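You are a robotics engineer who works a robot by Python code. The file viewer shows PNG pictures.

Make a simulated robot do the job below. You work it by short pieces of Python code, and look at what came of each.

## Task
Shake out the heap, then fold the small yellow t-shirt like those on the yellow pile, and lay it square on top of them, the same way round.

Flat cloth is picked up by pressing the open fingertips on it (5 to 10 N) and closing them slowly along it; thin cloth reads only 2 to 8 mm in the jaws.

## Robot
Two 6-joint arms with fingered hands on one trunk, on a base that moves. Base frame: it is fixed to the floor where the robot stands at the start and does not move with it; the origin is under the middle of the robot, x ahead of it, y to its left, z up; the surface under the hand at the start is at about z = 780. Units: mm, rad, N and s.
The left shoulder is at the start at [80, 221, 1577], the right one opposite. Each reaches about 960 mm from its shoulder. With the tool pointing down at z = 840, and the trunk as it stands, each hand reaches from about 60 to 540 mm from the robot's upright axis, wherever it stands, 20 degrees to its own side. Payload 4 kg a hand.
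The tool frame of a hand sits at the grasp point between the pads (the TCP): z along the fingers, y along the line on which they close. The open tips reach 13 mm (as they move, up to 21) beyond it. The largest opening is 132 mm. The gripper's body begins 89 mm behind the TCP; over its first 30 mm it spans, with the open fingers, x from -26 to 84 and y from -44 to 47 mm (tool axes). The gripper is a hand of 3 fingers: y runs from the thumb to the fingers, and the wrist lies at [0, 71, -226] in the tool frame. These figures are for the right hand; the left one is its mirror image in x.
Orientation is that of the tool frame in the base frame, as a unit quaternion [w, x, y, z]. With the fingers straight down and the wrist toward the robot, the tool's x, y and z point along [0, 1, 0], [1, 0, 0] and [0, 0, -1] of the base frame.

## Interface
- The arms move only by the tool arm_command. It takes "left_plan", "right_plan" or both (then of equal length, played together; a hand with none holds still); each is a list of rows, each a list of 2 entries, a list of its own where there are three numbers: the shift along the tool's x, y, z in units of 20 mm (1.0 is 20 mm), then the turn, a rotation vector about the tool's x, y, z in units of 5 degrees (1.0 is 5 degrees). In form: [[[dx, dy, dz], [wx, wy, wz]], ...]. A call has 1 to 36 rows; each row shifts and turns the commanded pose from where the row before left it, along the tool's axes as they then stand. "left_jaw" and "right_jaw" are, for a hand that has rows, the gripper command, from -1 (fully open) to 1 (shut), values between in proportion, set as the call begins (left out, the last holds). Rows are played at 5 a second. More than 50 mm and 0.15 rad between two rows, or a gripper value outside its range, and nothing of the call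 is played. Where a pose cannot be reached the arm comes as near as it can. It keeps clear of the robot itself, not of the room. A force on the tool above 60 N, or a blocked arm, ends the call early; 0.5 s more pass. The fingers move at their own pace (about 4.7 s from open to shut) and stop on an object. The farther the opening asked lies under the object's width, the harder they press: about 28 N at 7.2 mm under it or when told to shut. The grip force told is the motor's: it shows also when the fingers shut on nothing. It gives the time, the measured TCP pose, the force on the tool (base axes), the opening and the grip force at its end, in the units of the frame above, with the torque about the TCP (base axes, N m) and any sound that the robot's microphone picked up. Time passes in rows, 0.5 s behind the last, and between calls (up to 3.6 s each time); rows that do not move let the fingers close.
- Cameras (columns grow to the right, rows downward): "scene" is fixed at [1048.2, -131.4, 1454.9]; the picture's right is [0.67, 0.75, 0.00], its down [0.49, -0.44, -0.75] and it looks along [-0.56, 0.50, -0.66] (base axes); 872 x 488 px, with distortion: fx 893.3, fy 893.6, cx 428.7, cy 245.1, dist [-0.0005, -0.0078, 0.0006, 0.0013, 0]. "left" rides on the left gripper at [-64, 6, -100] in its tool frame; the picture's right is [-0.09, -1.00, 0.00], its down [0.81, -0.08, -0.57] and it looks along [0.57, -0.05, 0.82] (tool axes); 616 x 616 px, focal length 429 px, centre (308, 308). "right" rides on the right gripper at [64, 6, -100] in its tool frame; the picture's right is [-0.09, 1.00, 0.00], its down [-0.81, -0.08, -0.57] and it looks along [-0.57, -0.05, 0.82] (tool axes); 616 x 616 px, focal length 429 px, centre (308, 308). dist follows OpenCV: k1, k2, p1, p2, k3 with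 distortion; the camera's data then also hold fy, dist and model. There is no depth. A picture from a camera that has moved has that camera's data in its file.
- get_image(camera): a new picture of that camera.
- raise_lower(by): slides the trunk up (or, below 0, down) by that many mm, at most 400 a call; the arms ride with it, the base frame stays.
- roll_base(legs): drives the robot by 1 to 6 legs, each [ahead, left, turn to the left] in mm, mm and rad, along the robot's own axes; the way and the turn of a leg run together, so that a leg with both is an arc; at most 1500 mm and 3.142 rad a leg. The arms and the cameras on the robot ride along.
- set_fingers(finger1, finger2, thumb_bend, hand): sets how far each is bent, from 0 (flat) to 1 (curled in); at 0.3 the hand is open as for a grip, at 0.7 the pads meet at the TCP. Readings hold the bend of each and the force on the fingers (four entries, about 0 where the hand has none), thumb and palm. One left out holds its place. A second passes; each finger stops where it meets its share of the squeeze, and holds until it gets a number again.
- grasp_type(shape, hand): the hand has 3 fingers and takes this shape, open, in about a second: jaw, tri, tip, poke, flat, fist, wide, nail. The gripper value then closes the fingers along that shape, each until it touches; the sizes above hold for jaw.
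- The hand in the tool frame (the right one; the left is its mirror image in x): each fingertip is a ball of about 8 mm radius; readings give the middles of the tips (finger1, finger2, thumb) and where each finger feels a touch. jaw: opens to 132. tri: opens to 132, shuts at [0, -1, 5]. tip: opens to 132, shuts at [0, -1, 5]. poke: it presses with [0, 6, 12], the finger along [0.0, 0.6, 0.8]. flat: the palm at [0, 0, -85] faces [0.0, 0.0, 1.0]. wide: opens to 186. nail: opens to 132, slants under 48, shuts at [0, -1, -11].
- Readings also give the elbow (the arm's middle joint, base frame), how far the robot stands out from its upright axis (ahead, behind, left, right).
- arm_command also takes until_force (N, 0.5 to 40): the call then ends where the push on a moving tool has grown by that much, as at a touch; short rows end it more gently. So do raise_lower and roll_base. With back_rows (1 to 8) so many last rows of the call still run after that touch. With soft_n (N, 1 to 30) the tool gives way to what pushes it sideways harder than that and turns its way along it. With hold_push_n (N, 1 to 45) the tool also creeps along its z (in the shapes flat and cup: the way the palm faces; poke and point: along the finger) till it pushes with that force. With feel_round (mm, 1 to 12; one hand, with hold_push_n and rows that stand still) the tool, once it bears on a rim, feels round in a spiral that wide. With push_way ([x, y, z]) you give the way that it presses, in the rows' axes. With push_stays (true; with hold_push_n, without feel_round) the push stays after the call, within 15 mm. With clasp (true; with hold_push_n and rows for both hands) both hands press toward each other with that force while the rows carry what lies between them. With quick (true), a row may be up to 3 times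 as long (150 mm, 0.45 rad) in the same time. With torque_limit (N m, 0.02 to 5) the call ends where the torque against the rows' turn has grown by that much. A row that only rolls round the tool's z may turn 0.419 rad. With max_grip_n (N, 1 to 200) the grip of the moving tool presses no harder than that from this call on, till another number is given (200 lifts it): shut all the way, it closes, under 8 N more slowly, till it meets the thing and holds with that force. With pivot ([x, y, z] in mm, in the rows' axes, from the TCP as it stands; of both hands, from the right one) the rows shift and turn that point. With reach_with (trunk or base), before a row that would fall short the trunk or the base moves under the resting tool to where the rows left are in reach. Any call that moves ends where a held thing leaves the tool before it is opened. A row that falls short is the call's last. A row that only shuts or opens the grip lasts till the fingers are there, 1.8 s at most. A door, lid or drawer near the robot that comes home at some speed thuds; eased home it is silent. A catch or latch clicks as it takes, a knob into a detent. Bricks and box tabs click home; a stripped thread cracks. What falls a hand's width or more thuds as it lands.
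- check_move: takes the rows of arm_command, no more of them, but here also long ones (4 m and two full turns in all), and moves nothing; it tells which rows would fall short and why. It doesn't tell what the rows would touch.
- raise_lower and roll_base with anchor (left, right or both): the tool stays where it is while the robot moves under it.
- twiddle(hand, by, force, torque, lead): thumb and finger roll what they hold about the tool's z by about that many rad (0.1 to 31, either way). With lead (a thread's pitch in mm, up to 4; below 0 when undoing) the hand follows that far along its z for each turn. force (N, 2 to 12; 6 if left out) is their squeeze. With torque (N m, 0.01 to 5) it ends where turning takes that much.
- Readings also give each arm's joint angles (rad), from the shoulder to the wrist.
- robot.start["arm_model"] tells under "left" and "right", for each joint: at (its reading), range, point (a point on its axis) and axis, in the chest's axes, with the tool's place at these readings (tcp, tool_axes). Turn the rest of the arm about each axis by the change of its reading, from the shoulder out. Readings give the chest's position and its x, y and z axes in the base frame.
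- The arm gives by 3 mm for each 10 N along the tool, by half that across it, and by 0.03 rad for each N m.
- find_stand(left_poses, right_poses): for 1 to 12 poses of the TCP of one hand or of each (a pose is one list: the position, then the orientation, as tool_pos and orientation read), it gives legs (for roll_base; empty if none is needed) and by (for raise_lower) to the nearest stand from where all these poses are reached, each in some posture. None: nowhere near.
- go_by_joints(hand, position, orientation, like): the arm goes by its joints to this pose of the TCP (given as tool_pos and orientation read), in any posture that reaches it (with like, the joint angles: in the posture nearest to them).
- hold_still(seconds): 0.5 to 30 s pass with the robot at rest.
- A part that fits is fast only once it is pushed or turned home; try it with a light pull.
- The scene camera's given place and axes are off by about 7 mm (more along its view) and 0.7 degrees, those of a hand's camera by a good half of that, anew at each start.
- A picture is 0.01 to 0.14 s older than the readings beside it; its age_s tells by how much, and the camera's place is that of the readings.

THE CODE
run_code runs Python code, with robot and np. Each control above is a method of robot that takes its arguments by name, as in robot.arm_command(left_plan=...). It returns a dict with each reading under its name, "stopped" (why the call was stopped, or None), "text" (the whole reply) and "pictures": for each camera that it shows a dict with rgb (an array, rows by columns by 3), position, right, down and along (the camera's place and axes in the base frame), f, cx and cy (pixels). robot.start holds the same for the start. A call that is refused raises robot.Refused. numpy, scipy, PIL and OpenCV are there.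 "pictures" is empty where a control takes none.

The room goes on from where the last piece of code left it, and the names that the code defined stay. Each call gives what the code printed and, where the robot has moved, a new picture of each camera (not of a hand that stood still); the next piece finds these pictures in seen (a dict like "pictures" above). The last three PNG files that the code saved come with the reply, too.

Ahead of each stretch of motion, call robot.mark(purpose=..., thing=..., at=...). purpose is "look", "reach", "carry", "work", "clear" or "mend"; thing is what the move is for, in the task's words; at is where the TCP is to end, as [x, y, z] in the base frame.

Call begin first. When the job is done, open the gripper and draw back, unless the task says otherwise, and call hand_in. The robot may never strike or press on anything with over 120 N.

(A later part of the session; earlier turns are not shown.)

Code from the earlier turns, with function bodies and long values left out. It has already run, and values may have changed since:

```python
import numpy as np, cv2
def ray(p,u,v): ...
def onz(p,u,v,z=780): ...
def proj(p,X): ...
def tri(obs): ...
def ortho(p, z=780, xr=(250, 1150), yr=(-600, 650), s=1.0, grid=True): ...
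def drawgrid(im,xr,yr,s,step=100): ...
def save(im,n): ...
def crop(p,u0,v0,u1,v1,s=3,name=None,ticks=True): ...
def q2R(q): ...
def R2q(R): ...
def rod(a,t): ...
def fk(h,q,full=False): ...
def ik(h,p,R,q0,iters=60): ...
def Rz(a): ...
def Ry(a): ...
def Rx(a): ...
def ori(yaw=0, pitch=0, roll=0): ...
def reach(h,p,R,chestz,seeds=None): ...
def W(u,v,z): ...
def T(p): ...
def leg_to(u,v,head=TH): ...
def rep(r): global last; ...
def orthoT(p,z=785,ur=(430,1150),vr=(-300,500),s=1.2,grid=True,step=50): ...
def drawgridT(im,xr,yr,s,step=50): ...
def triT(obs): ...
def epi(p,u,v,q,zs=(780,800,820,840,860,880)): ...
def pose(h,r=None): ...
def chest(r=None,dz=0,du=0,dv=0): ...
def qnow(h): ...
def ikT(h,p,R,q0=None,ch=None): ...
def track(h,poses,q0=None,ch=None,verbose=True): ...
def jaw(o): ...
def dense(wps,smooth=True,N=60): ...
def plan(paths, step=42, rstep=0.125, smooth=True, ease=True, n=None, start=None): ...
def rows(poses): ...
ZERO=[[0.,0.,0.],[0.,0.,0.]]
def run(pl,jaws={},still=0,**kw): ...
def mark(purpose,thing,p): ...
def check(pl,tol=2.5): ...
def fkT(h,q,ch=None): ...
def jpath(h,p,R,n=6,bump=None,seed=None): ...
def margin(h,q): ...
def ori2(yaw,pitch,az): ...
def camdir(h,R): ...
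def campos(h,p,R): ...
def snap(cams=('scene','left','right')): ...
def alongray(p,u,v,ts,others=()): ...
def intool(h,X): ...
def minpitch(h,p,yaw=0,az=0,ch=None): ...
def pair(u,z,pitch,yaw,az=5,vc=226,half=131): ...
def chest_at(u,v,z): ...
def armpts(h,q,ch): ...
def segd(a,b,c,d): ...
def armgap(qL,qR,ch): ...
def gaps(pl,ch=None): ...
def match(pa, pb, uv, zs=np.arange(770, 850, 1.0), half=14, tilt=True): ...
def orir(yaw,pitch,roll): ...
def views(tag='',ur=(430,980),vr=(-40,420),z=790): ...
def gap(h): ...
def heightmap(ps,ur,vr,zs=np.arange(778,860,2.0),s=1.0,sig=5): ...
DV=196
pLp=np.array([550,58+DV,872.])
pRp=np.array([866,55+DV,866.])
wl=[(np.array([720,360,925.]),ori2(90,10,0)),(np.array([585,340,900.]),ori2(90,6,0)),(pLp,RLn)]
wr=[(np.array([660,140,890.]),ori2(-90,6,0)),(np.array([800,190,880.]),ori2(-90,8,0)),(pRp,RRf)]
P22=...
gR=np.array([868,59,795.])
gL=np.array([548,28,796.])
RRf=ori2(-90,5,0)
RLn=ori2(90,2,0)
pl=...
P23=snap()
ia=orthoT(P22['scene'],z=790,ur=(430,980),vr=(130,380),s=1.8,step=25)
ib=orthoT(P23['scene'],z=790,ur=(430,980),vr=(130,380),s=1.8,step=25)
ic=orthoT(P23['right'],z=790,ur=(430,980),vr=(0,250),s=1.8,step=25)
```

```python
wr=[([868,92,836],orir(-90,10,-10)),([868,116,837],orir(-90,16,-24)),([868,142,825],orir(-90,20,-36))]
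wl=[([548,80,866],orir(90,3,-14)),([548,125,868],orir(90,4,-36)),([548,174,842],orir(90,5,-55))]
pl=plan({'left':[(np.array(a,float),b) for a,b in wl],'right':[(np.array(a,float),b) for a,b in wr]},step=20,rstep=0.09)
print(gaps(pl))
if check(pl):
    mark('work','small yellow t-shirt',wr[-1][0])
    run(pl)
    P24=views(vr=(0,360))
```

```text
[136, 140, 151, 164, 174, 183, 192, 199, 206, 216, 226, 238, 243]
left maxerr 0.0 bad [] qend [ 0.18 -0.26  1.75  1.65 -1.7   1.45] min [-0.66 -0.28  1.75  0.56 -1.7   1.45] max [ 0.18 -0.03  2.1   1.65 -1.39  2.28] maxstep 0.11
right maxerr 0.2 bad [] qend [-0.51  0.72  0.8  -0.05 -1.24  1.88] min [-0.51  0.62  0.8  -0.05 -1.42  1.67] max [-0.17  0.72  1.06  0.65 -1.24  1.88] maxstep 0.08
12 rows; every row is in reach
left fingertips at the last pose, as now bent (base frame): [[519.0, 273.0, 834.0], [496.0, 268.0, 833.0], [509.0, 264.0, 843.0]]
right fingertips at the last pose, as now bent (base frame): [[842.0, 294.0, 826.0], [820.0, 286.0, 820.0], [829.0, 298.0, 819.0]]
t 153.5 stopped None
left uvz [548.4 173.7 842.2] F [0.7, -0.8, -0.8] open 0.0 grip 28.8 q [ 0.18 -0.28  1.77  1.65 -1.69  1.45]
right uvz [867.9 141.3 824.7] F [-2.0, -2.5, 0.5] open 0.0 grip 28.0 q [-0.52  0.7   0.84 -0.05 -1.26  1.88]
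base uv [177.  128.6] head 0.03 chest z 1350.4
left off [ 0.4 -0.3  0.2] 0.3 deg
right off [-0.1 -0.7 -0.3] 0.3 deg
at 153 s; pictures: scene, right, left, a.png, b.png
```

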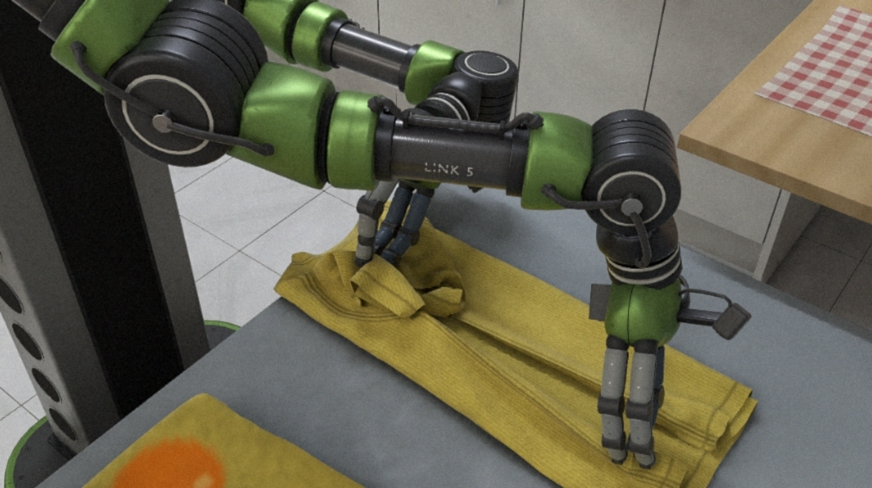

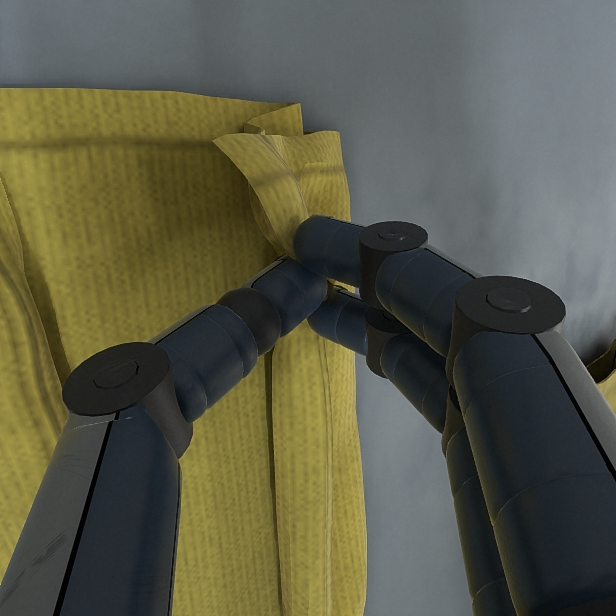

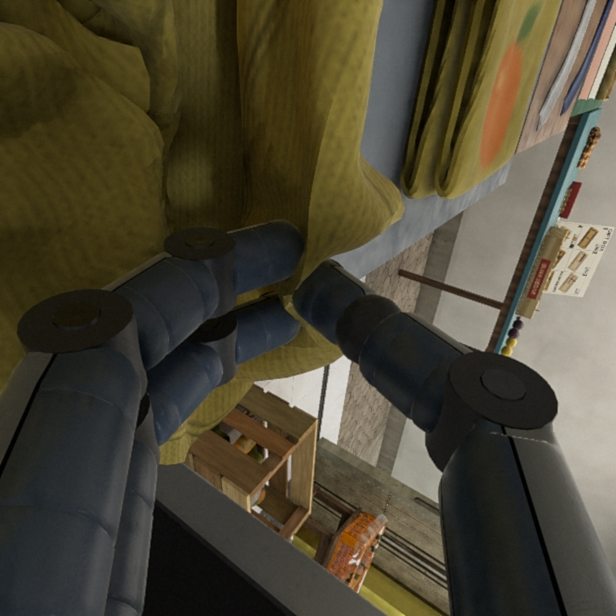

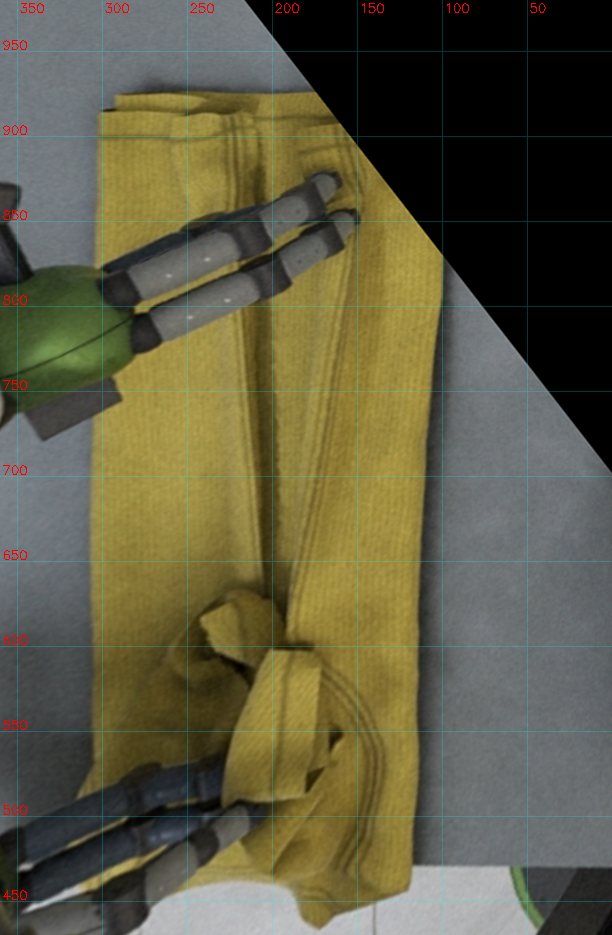

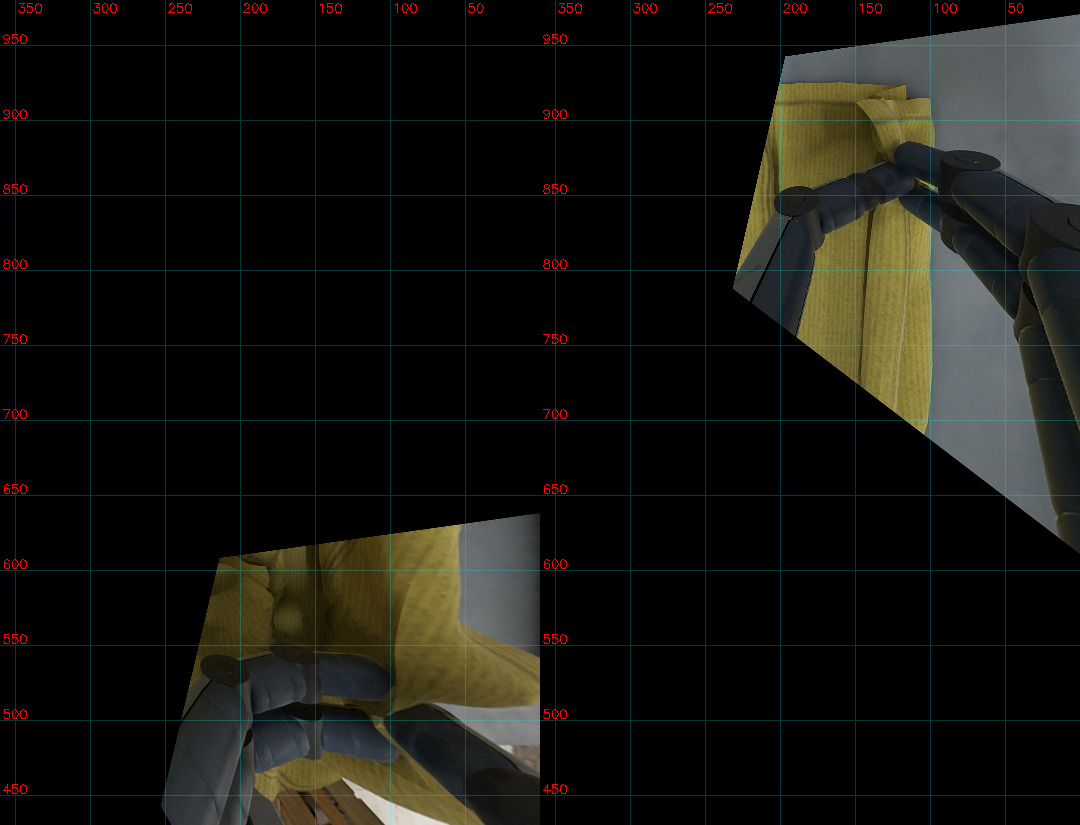

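```python
pl=plan({'right':[(np.array([868,166,822.]),orir(-90,20,-38))],'left':[(np.array([548,180,834.]),orir(90,5,-50))]},step=10)
if check(pl):
    mark('work','small yellow t-shirt',[868,166,822])
    run(pl)
    P25=views(vr=(0,360))
```

```text
right maxerr 0.2 bad [] qend [-0.56  0.81  0.61 -0.09 -1.16  1.93] min [-0.56  0.72  0.61 -0.09 -1.24  1.88] max [-0.51  0.81  0.8  -0.05 -1.16  1.93] maxstep 0.07
left maxerr 0.1 bad [] qend [ 0.18 -0.27  1.79  1.57 -1.68  1.47] min [ 0.18 -0.27  1.75  1.57 -1.69  1.45] max [ 0.18 -0.26  1.79  1.65 -1.68  1.47] maxstep 0.03
4 rows; every row is in reach
left fingertips at the last pose, as now bent (base frame): [[518.0, 280.0, 826.0], [494.0, 275.0, 825.0], [507.0, 271.0, 835.0]]
right fingertips at the last pose, as now bent (base frame): [[837.0, 320.0, 823.0], [816.0, 310.0, 818.0], [825.0, 322.0, 816.0]]
t 154.8 stopped None
left uvz [547.2 180.2 833.5] F [0.3, -0.8, -0.9] open 0.0 grip 28.3 q [ 0.18 -0.28  1.8   1.57 -1.69  1.46]
right uvz [867.8 166.3 821.8] F [-2.7, -2.4, -0.2] open 0.0 grip 27.7 q [-0.56  0.78  0.68 -0.09 -1.2   1.93]
base uv [177.  128.6] head 0.03 chest z 1350.4
right off [-0.2  0.3 -0.2] 0.5 deg
left off [-0.8  0.2 -0.5] 0.4 deg
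at 155 s; pictures: scene, right, left, a.png, b.png
```

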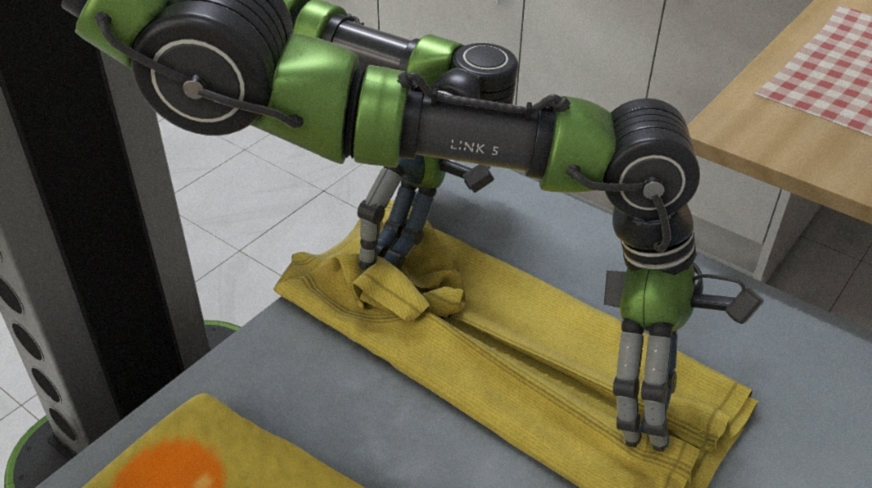

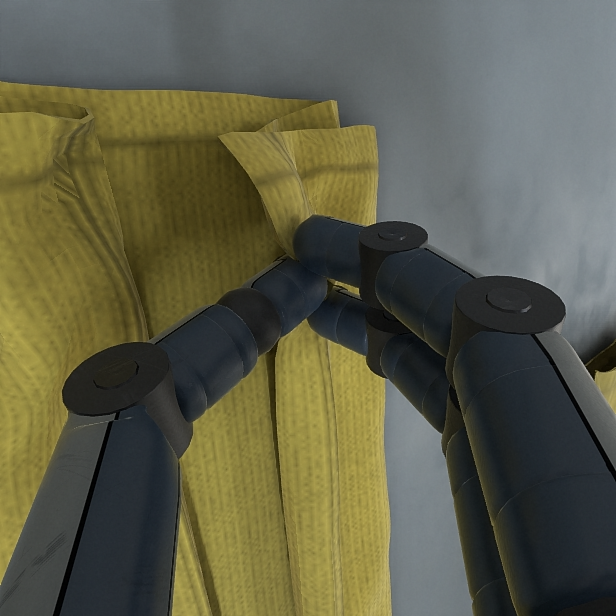

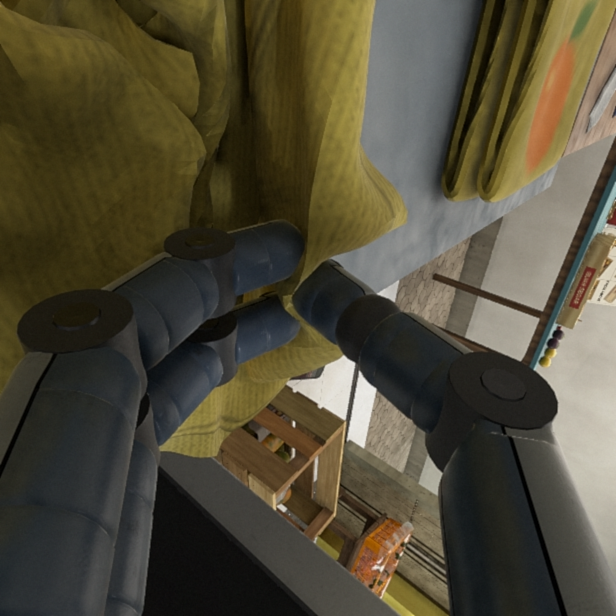

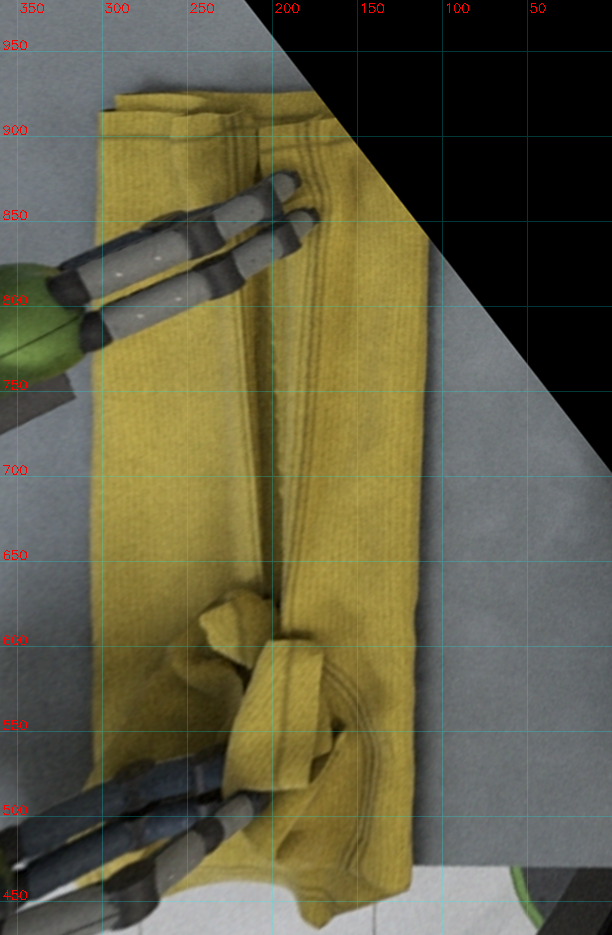

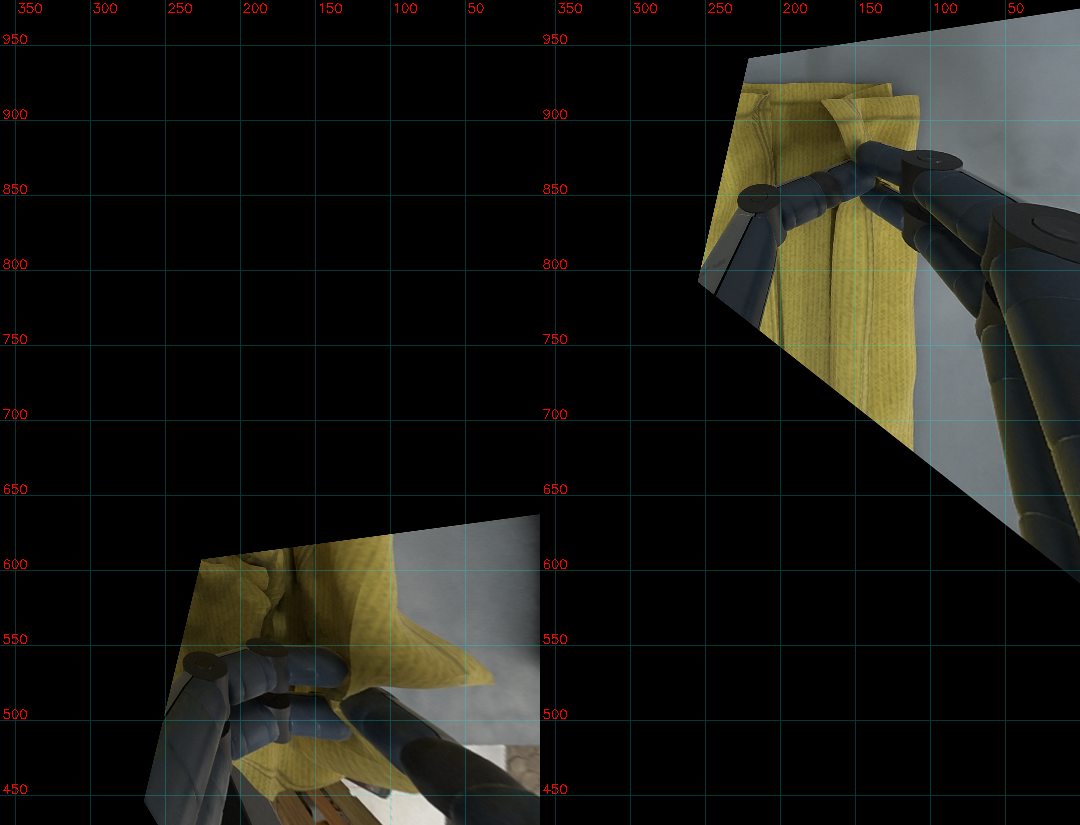

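```python
wr=[([868,172,821],orir(-90,20,-38)),([866,190,821],orir(-90,22,-36)),([862,204,826],orir(-90,24,-32)),([840,195,865],orir(-90,20,-20)),([740,140,930],orir(-90,14,-4)),([640,110,950],orir(-90,14,0))]
wl=[([548,184,834],orir(90,5,-48)),([549,196,840],orir(90,5,-42)),([552,212,850],orir(90,5,-34)),([560,235,885],orir(90,7,-20)),([590,275,935],orir(90,12,-6)),([620,300,950],orir(90,14,0))]
L=[(np.array(a,float),b) for a,b in wl];Rr_=[(np.array(a,float),b) for a,b in wr]
pl1=plan({'left':L[:3],'right':Rr_[:3]},n=7,ease=False)
pl2=plan({'left':L[3:],'right':Rr_[3:]},start={h:pl1[h][-1] for h in pl1},rstep=0.13)
pl={h:pl1[h]+pl2[h][1:] for h in pl1}
print(gaps(pl))
if check(pl):
    mark('clear','small yellow t-shirt',wr[-1][0])
    run(pl,{'left':26,'right':26})
    P26=views(ur=(400,950),vr=(0,400))
```

```text
[248, 246, 239, 231, 224, 218, 212, 206, 206, 205, 213, 227, 211, 197, 188, 188, 191]
left maxerr 0.1 bad [] qend [ 0.07 -0.03  2.31  0.79 -1.96  1.84] min [ 0.07 -0.27  1.78  0.79 -1.96  1.46] max [ 0.18 -0.03  2.33  1.57 -1.68  1.86] maxstep 0.11
right maxerr 0.1 bad [] qend [-0.38  0.08  2.18  0.56 -1.73  2.11] min [-0.59  0.08  0.56 -0.09 -1.73  1.91] max [-0.38  0.84  2.18  0.56 -1.12  2.11] maxstep 0.22
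16 rows; every row is in reach
left fingertips at the last pose, as now bent (base frame): [[567.0, 417.0, 949.0], [544.0, 413.0, 944.0], [558.0, 403.0, 947.0]]
right fingertips at the last pose, as now bent (base frame): [[623.0, 223.0, 949.0], [600.0, 218.0, 943.0], [610.0, 229.0, 947.0]]
t 158.8 stopped None
left uvz [621.3 300.  950.4] F [0.1, -0.1, -1.4] open 27.4 grip 0.0 q [ 0.07 -0.03  2.32  0.78 -1.97  1.85]
right uvz [640.3 109.1 950.8] F [0.2, -0.1, 0.2] open 26.4 grip 0.1 q [-0.38  0.08  2.2   0.56 -1.74  2.12]
base uv [177.  128.6] head 0.03 chest z 1350.4
left off [ 1.3 -0.   0.4] 0.3 deg
right off [ 0.3 -0.9  0.8] 0.4 deg
at 159 s; pictures: scene, right, left, a.png, b.png
```

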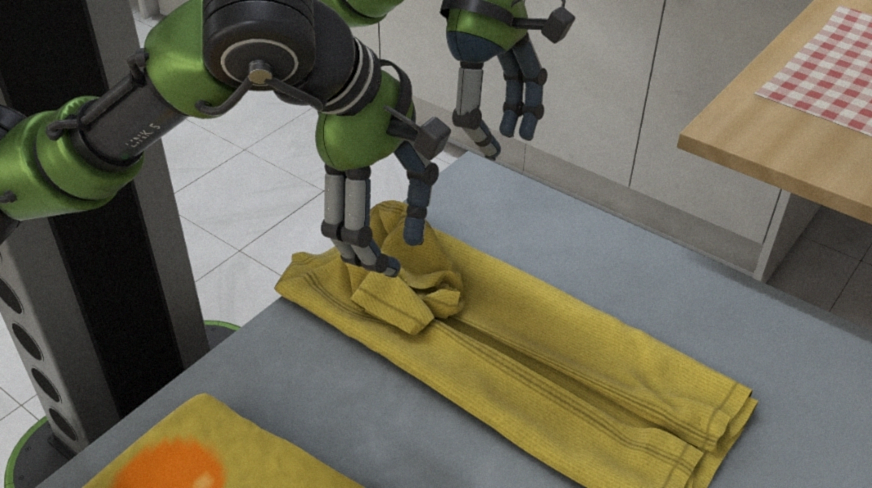

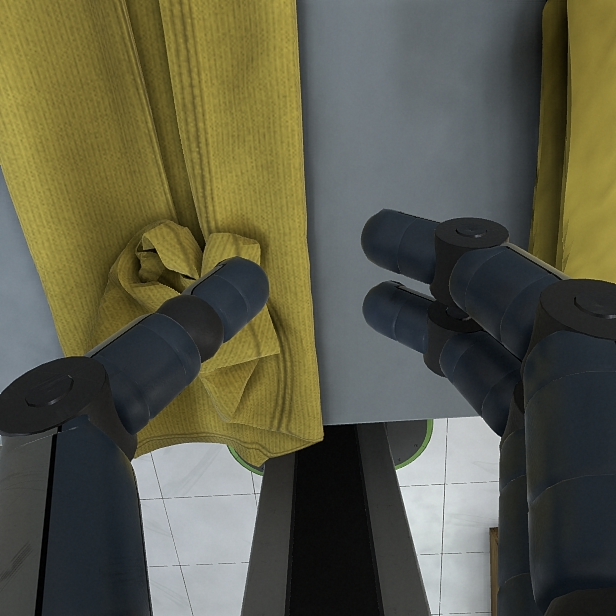

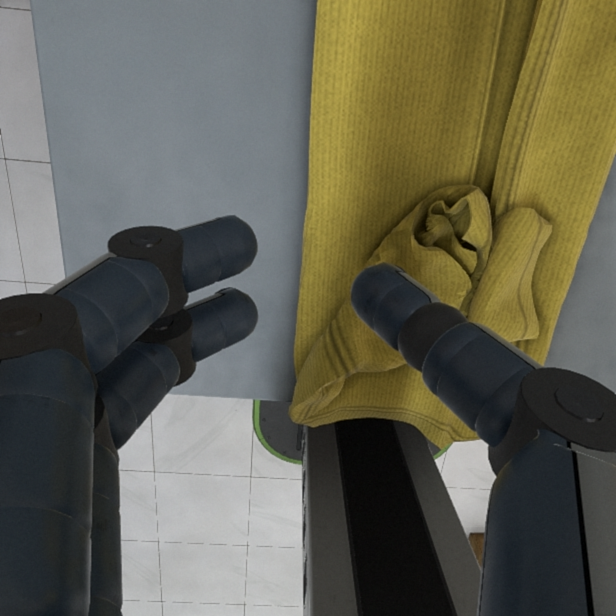

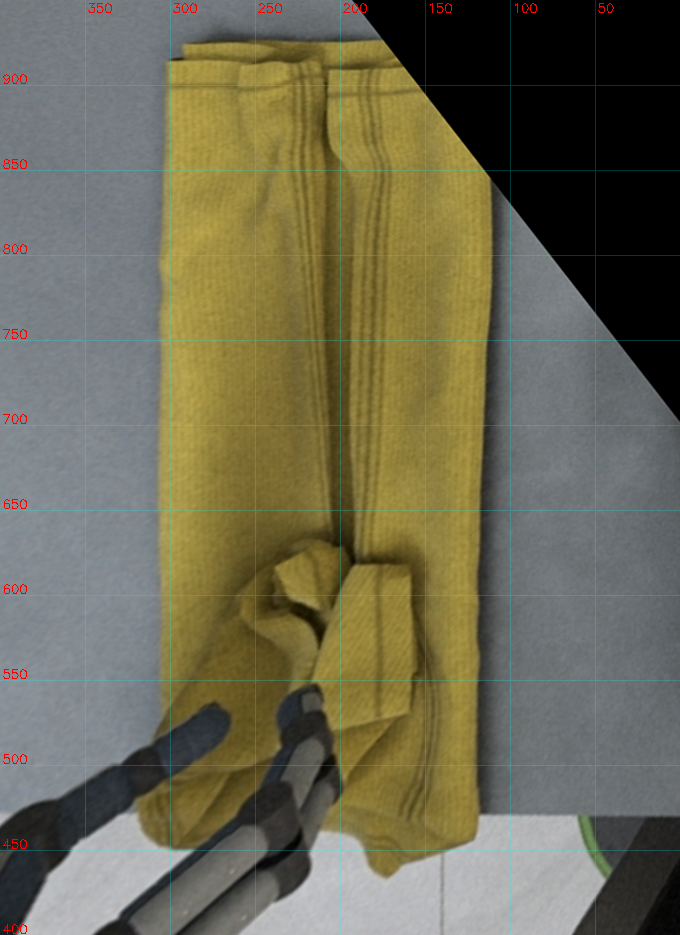

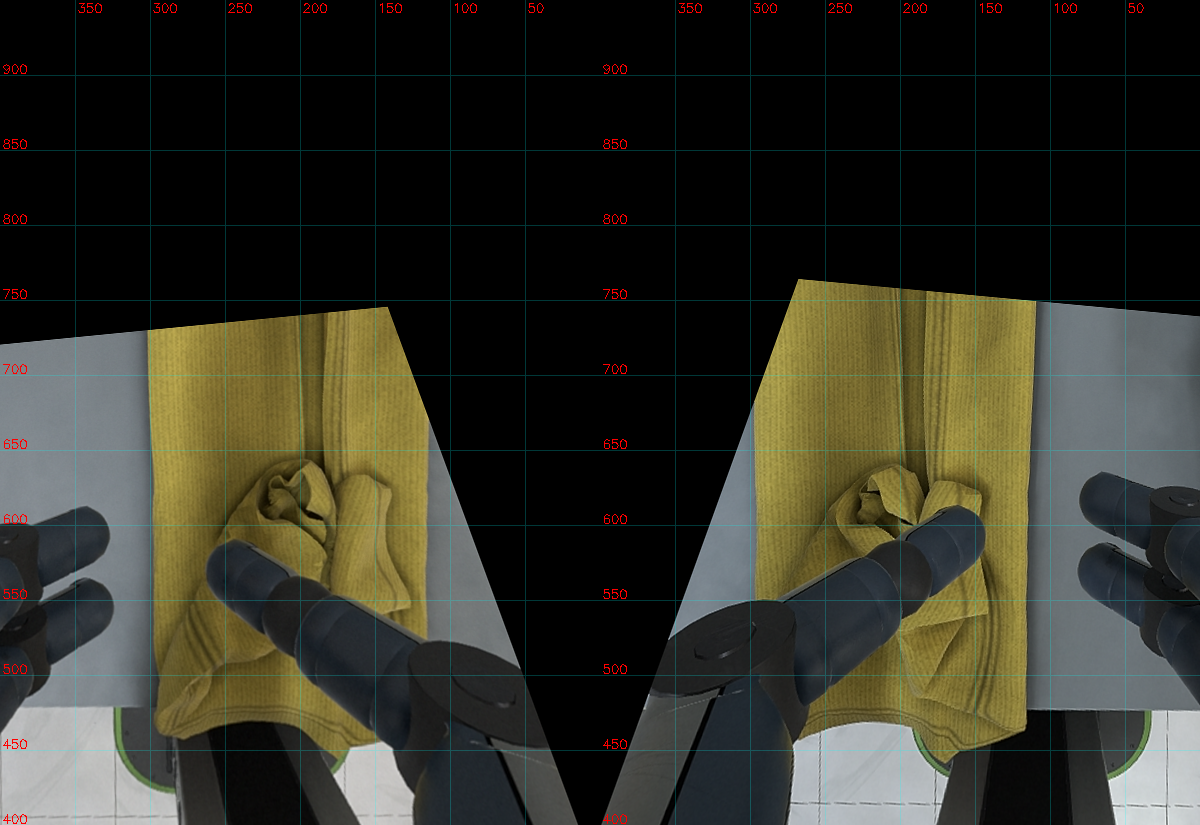

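```python
s26,l26,r26=P26['scene'],P26['left'],P26['right']
crop(l26,270,280,500,470,4.5,'a.png');crop(r26,120,300,350,480,4.5,'b.png');crop(s26,260,185,470,345,5,'c.png')
print('R corner',triT([(r26,323,440),(s26,276,289)]))
print('R collar tip',triT([(r26,254,468),(s26,294,254),(l26,440,451)]))
print('L corner',triT([(l26,291,412),(s26,383,201)]))
for uv in ((300,415),(312,425),(330,390),(345,365),(380,420),(305,370)):
    print(uv,match(l26,s26,uv,half=9))
for uv in ((300,435),(280,425),(235,410),(190,445),(245,440),(310,400)):
    print(uv,match(r26,s26,uv,half=9),match(r26,l26,uv,half=9))
```

```text
R corner (array([467.7, 116.2, 797.7]), array([1.3, 1.3]))
R collar tip (array([438. , 173.9, 788.4]), array([0.7, 2.8, 2.2]))
L corner (array([469.2, 295.1, 799.8]), array([6., 6.]))
(300, 415) (array([467.5, 288.5, 790. ]), 0.53)
(312, 425) (array([459.9, 278.7, 791. ]), 0.7)
(330, 390) (array([495.4, 269.3, 797. ]), 0.6)
(345, 365) (array([518.7, 261.7, 801. ]), 0.29)
(380, 420) (array([505.2, 242.7, 843. ]), 0.63)
(305, 370) (array([513.1, 289. , 802. ]), 0.64)
(300, 435) (array([491.6, 130.7, 819. ]), 0.29) (array([506.2, 128.7, 838. ]), 0.53)
(280, 425) (array([489.2, 146.1, 803. ]), 0.59) (array([516.9, 140. , 841. ]), 0.22)
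(235, 410) (array([509.9, 174.7, 811. ]), 0.38) (array([482.3, 186.1, 770. ]), 0.49)
(190, 445) (array([512.3, 195.5, 849. ]), 0.68) (array([512.3, 195.5, 849. ]), 0.58)
(245, 440) (array([465.5, 177.7, 787. ]), 0.1) (array([467.8, 176.9, 790. ]), 0.39)
(310, 400) (array([506. , 122.8, 799. ]), 0.89) (array([489.7, 124.5, 774. ]), 0.78)
at 159 s; pictures: a.png, b.png, c.png
```

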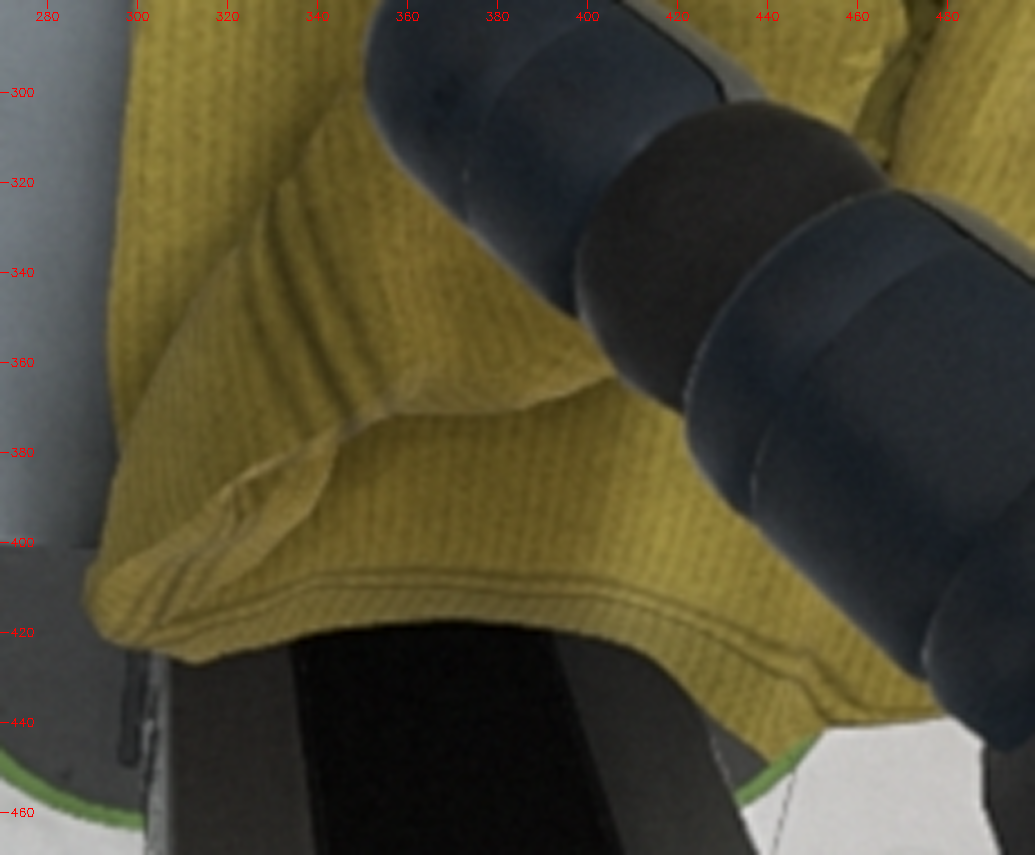

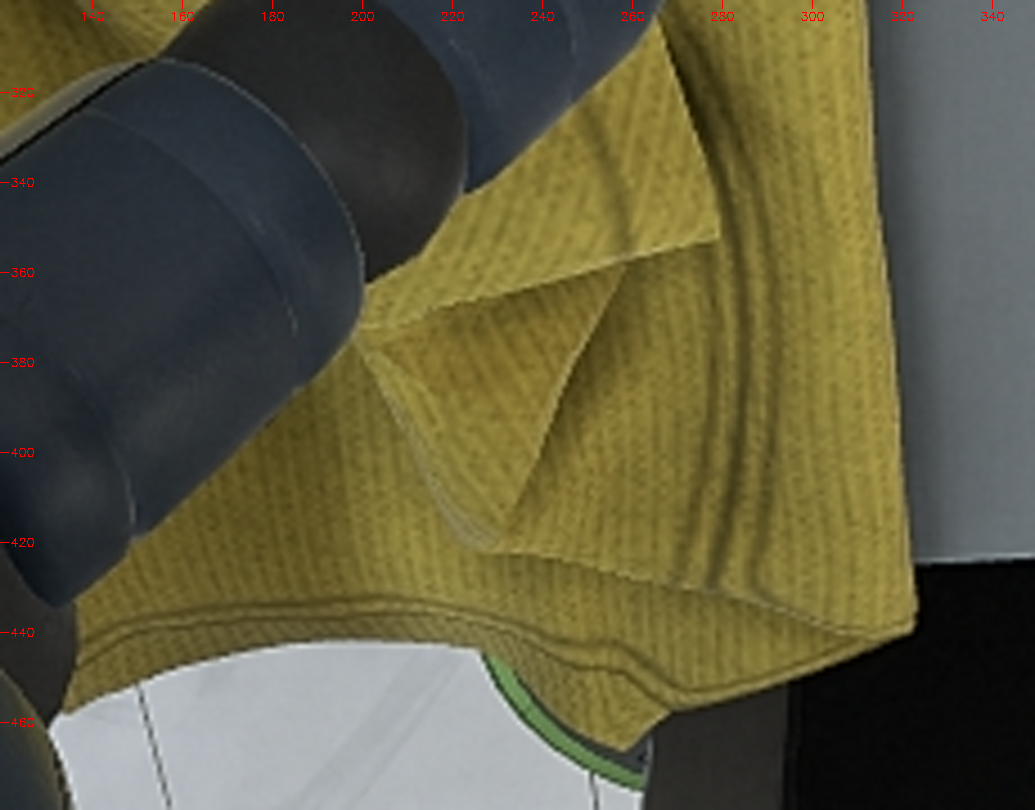

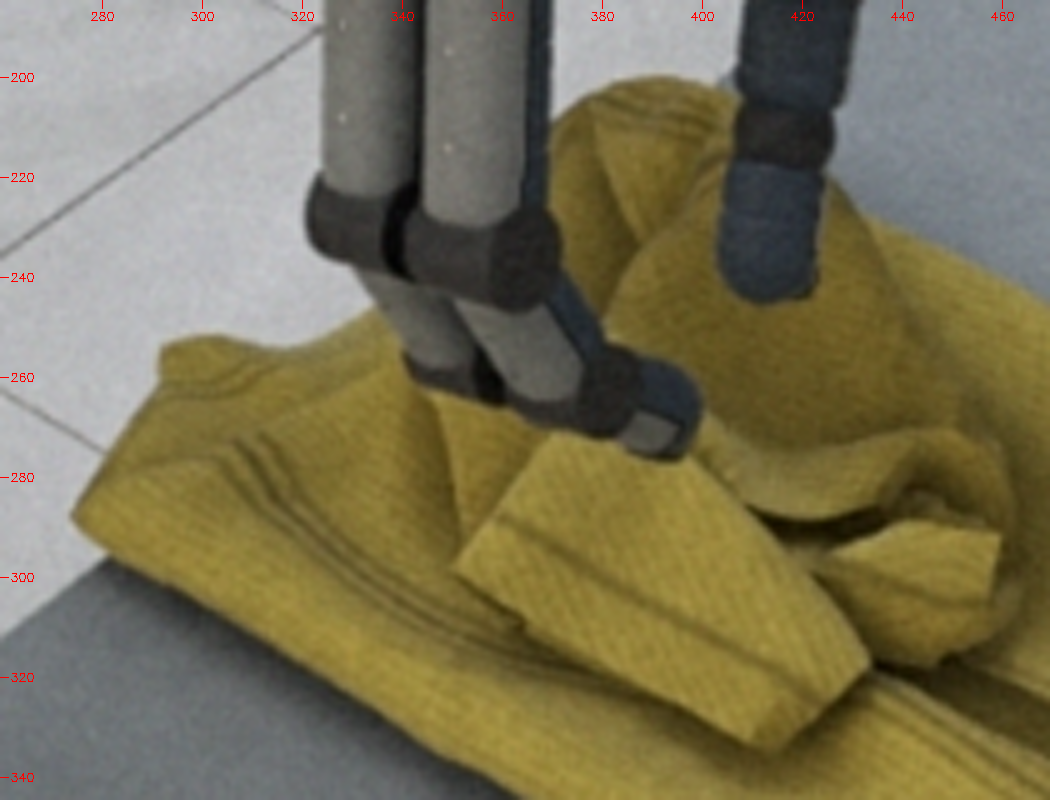

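```python
def fold_wps(yl=148,yr=-140):
    return [([482,287,797],(yl,6),[482,128,797],(yr,6)),([487,285,970],(yl,2),[487,130,970],(yr,2)),([610,285,1000],(yl,-8),[610,130,1000],(yr,-8)),([745,285,930],(yl,-25),[745,130,930],(yr,-25)),([800,285,835],(yl,-38),[800,130,835],(yr,-38))]
for bu,bv,cz in ((177,128,1350),(177,128,1430),(177,200,1350),(177,200,1430),(150,200,1400),(177,165,1400)):
    ch=chest_at(bu,bv,cz);print(bu,bv,cz)
    qL=np.array([0,0,2,0.3,-1.3,2.6]);qR=qL.copy()
    for a,oa,b,ob in fold_wps():
        qL,eL_=ikT('left',a,ori2(*oa,0),qL,ch);qR,eR_=ikT('right',b,ori2(*ob,0),qR,ch)
        print('  ',np.round(qL,2),round(eL_),np.round(qR,2),round(eR_),'gap',round(armgap(qL,qR,ch)))
```

```text
177 128 1350
   [-0.16 -0.65  2.29  0.31 -0.91  2.62] 0 [-0.87 -0.39  2.16 -0.2  -1.01  3.  ] 72 gap 178
   [-0.15 -0.41  2.57  0.26 -1.62  2.83] 63 [-0.81 -0.14  2.52 -0.09 -1.66  3.  ] 44 gap 174
   [-0.08  0.14  2.34  0.34 -1.96  2.9 ] 0 [-0.49  0.24  2.19  0.19 -1.86  3.  ] 17 gap 160
   [-0.05  0.49  1.55  0.35 -1.83  2.84] 0 [-0.32  0.58  1.4   0.36 -1.7   2.96] 0 gap 155
   [-0.04  0.83  0.63  0.35 -1.49  2.71] 0 [-0.27  1.12  0.03  0.47 -1.16  2.67] 11 gap 159
177 128 1430
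   [-0.16 -0.62  2.04  0.38 -0.7   2.52] 0 [-0.87 -0.38  1.92 -0.24 -0.79  3.  ] 86 gap 180
   [-0.15 -0.54  2.53  0.26 -1.31  2.75] 0 [-0.81 -0.28  2.37 -0.09 -1.37  3.  ] 50 gap 169
   [-0.08 -0.01  2.23  0.32 -1.71  2.81] 0 [-0.49  0.11  2.09  0.19 -1.62  3.  ] 7 gap 157
   [-0.05  0.43  1.4   0.34 -1.63  2.77] 0 [-0.32  0.53  1.24  0.36 -1.51  2.89] 0 gap 155
   [-0.04  1.01  0.03  0.38 -1.09  2.56] 20 [-0.27  1.02  0.04  0.47 -1.04  2.64] 41 gap 173
177 200 1350
   [-0.58 -0.57  2.26 -0.07 -0.9   3.  ] 35 [-0.61 -0.54  2.24  0.01 -0.92  3.  ] 6 gap 172
   [-0.53 -0.32  2.57  0.02 -1.62  3.  ] 44 [-0.56 -0.29  2.57  0.08 -1.63  3.  ] 29 gap 168
   [-0.29  0.17  2.3   0.22 -1.91  3.  ] 6 [-0.31  0.18  2.28  0.3  -1.91  2.97] 0 gap 157
   [-0.18  0.51  1.52  0.32 -1.78  2.95] 0 [-0.2   0.53  1.48  0.4  -1.78  2.87] 0 gap 155
   [-0.15  0.88  0.53  0.36 -1.41  2.8 ] 0 [-0.16  0.94  0.4   0.44 -1.38  2.66] 0 gap 155
177 200 1430
   [-0.58 -0.55  2.01 -0.09 -0.68  3.  ] 41 [-0.61 -0.52  2.    0.02 -0.69  3.  ] 5 gap 174
   [-0.53 -0.46  2.49  0.01 -1.3   3.  ] 23 [-0.56 -0.43  2.47  0.08 -1.32  3.  ] 1 gap 163
   [-0.29  0.02  2.19  0.21 -1.66  2.97] 0 [-0.31  0.04  2.17  0.28 -1.67  2.89] 0 gap 155
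   [-0.18  0.46  1.36  0.31 -1.58  2.88] 0 [-0.2   0.47  1.33  0.39 -1.59  2.79] 0 gap 155
   [-0.15  0.96  0.16  0.38 -1.11  2.69] 25 [-0.16  0.97  0.13  0.46 -1.13  2.56] 31 gap 166
150 200 1400
   [-0.51 -0.5   2.07 -0.   -0.78  3.  ] 15 [-0.54 -0.47  2.06  0.09 -0.81  2.92] 0 gap 164
   [-0.47 -0.34  2.5   0.05 -1.44  3.  ] 12 [-0.5  -0.31  2.48  0.12 -1.45  2.96] 0 gap 159
   [-0.27  0.13  2.16  0.22 -1.74  2.98] 0 [-0.29  0.15  2.14  0.3  -1.75  2.9 ] 0 gap 155
   [-0.17  0.55  1.3   0.31 -1.61  2.89] 0 [-0.19  0.57  1.27  0.39 -1.62  2.79] 0 gap 155
   [-0.15  1.04  0.1   0.37 -1.13  2.7 ] 33 [-0.16  1.05  0.07  0.45 -1.14  2.56] 38 gap 171
177 165 1400
   [-0.39 -0.61  2.13  0.12 -0.74  2.9 ] 0 [-0.75 -0.47  2.06 -0.12 -0.82  3.  ] 47 gap 172
   [-0.36 -0.47  2.57  0.12 -1.4   2.96] 8 [-0.69 -0.32  2.49 -0.01 -1.45  3.  ] 28 gap 164
   [-0.19  0.05  2.27  0.26 -1.78  2.92] 0 [-0.4   0.11  2.18  0.24 -1.74  2.99] 0 gap 155
   [-0.12  0.46  1.45  0.33 -1.68  2.85] 0 [-0.26  0.51  1.36  0.38 -1.62  2.87] 0 gap 155
   [-0.1   0.91  0.33  0.36 -1.26  2.69] 10 [-0.22  1.    0.16  0.46 -1.16  2.63] 23 gap 162
at 159 s; pictures: none, as the robot has not moved
```

```python
def fold_wps(yl=138,yr=-135):
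    return [([482,287,797],(yl,6),[482,128,797],(yr,6)),([492,285,990],(yl,6),[492,130,990],(yr,6)),([600,285,995],(yl,-4),[600,130,995],(yr,-4)),([715,285,930],(yl,-22),[715,130,930],(yr,-22)),([765,285,835],(yl,-36),[765,130,835],(yr,-36)),([795,285,830],(yl,-30),[795,130,830],(yr,-30))]
for bu,bv,cz in ((140,204,1350),(155,204,1350),(160,204,1380)):
    ch=chest_at(bu,bv,cz);print(bu,bv,cz)
    qL=np.array([0,0,2,0.3,-1.3,2.6]);qR=qL.copy()
    for a,oa,b,ob in fold_wps():
        qL,eL_=ikT('left',a,ori2(*oa,0),qL,ch);qR,eR_=ikT('right',b,ori2(*ob,0),qR,ch)
        print('  ',np.round(qL,2),round(eL_),np.round(qR,2),round(eR_),'gap',round(armgap(qL,qR,ch)),np.round(armpts('left',qL,ch)[2]))
```

```text
140 204 1350
   [-0.44 -0.47  2.2   0.19 -0.97  2.78] 0 [-0.47 -0.45  2.19  0.2  -0.99  2.75] 0 gap 159 [ 406.  334. 1016.]
   [-0.43 -0.19  2.57  0.16 -1.66  2.89] 21 [-0.45 -0.18  2.57  0.18 -1.67  2.87] 16 gap 155 [ 427.  327. 1195.]
   [-0.26  0.18  2.25  0.33 -1.84  2.87] 0 [-0.27  0.19  2.23  0.35 -1.84  2.85] 0 gap 155 [ 563.  332. 1224.]
   [-0.17  0.51  1.51  0.42 -1.76  2.8 ] 0 [-0.18  0.52  1.5   0.44 -1.76  2.78] 0 gap 155 [ 751.  332. 1159.]
   [-0.14  0.88  0.53  0.46 -1.43  2.63] 0 [-0.15  0.9   0.48  0.49 -1.42  2.58] 0 gap 155 [ 855.  332. 1048.]
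   [-0.14  0.93  0.43  0.45 -1.29  2.56] 0 [-0.15  0.98  0.34  0.49 -1.27  2.5 ] 0 gap 155 [ 862.  332. 1052.]
155 204 1350
   [-0.47 -0.51  2.22  0.16 -0.95  2.82] 0 [-0.5  -0.49  2.21  0.17 -0.97  2.79] 0 gap 159 [ 406.  334. 1016.]
   [-0.46 -0.24  2.57  0.14 -1.65  2.91] 36 [-0.49 -0.22  2.57  0.15 -1.66  2.89] 30 gap 156 [ 433.  324. 1185.]
   [-0.27  0.15  2.29  0.32 -1.85  2.88] 0 [-0.29  0.16  2.28  0.34 -1.85  2.86] 0 gap 155 [ 563.  332. 1224.]
   [-0.18  0.48  1.57  0.42 -1.78  2.82] 0 [-0.19  0.48  1.56  0.45 -1.78  2.79] 0 gap 155 [ 751.  332. 1159.]
   [-0.15  0.78  0.71  0.45 -1.51  2.67] 0 [-0.15  0.8   0.68  0.48 -1.5   2.63] 0 gap 155 [ 855.  332. 1048.]
   [-0.14  0.82  0.65  0.44 -1.39  2.61] 0 [-0.15  0.84  0.62  0.47 -1.39  2.57] 0 gap 155 [ 862.  332. 1052.]
160 204 1380
   [-0.49 -0.52  2.14  0.16 -0.86  2.81] 0 [-0.51 -0.5   2.13  0.18 -0.87  2.78] 0 gap 159 [ 406.  334. 1016.]
   [-0.47 -0.32  2.57  0.13 -1.52  2.9 ] 18 [-0.5  -0.3   2.57  0.15 -1.53  2.88] 13 gap 156 [ 423.  329. 1197.]
   [-0.27  0.08  2.27  0.31 -1.76  2.85] 0 [-0.29  0.09  2.26  0.33 -1.77  2.83] 0 gap 155 [ 563.  332. 1224.]
   [-0.18  0.44  1.54  0.41 -1.72  2.79] 0 [-0.19  0.44  1.53  0.44 -1.72  2.76] 0 gap 155 [ 751.  332. 1159.]
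   [-0.15  0.79  0.6   0.46 -1.41  2.62] 0 [-0.16  0.81  0.56  0.49 -1.41  2.58] 0 gap 155 [ 855.  332. 1048.]
   [-0.15  0.84  0.52  0.45 -1.29  2.56] 0 [-0.15  0.87  0.47  0.49 -1.28  2.51] 0 gap 155 [ 862.  332. 1052.]
at 159 s; pictures: none, as the robot has not moved
```

```python
mark('reach','small yellow t-shirt',[482,128,865])
rep(robot.roll_base(legs=[leg_to(140,204)]))
RLc=ori2(140,6,0);RRc=ori2(-136,6,0)
pl=plan({'left':[(np.array([486,286,868.]),RLc)],'right':[(np.array([486,129,868.]),RRc)]},rstep=0.12)
print(gaps(pl))
if check(pl):
    run(pl,{'left':34,'right':34})
    P27=snap()
    save(np.hstack([orthoT(P27['left'],z=790,ur=(420,600),vr=(200,340),s=4.4,step=10),orthoT(P27['right'],z=790,ur=(420,600),vr=(70,210),s=4.4,step=10)]),'a.png')
```

```text
t 160.8 stopped None
left uvz [583.8 377.6 950.3] F [0.0, -0.1, -1.1] open 27.4 grip 0.1 q [ 0.07 -0.03  2.32  0.78 -1.97  1.85]
right uvz [603.1 187.2 950.7] F [-0.2, -0.3, 0.5] open 26.4 grip 0.0 q [-0.39  0.08  2.2   0.56 -1.74  2.12]
base uv [140.  204.9] head 0.09 chest z 1350.4
[191, 189, 185, 180, 176, 172, 168, 163, 159, 157]
left maxerr 0.0 bad [] qend [-0.46 -0.42  2.38  0.13 -1.19  2.88] min [-0.46 -0.42  2.3   0.13 -1.96  1.85] max [ 0.07 -0.02  2.39  0.79 -1.19  2.88] maxstep 0.18
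right maxerr 0.0 bad [] qend [-0.46 -0.41  2.37  0.17 -1.21  2.81] min [-0.46 -0.41  2.18  0.17 -1.74  2.11] max [-0.38  0.09  2.37  0.56 -1.21  2.81] maxstep 0.1
9 rows; every row is in reach
left fingertips at the last pose, as now bent (base frame): [[414.0, 391.0, 863.0], [402.0, 370.0, 861.0], [445.0, 359.0, 867.0]]
right fingertips at the last pose, as now bent (base frame): [[452.0, 192.0, 862.0], [433.0, 206.0, 861.0], [467.0, 234.0, 866.0]]
t 163.9 stopped None
left uvz [485.5 287.4 868.6] F [0.1, 0.7, -1.3] open 35.0 grip 0.1 q [-0.47 -0.43  2.39  0.12 -1.19  2.88]
right uvz [485.6 130.4 868.5] F [0.2, -0.1, 0.2] open 34.0 grip 0.1 q [-0.47 -0.42  2.38  0.17 -1.2   2.82]
base uv [140.  204.9] head 0.09 chest z 1350.4
left off [-0.5  1.4  0.6] 0.2 deg
right off [-0.4  1.4  0.5] 0.1 deg
at 164 s; pictures: scene, right, left, a.png
```

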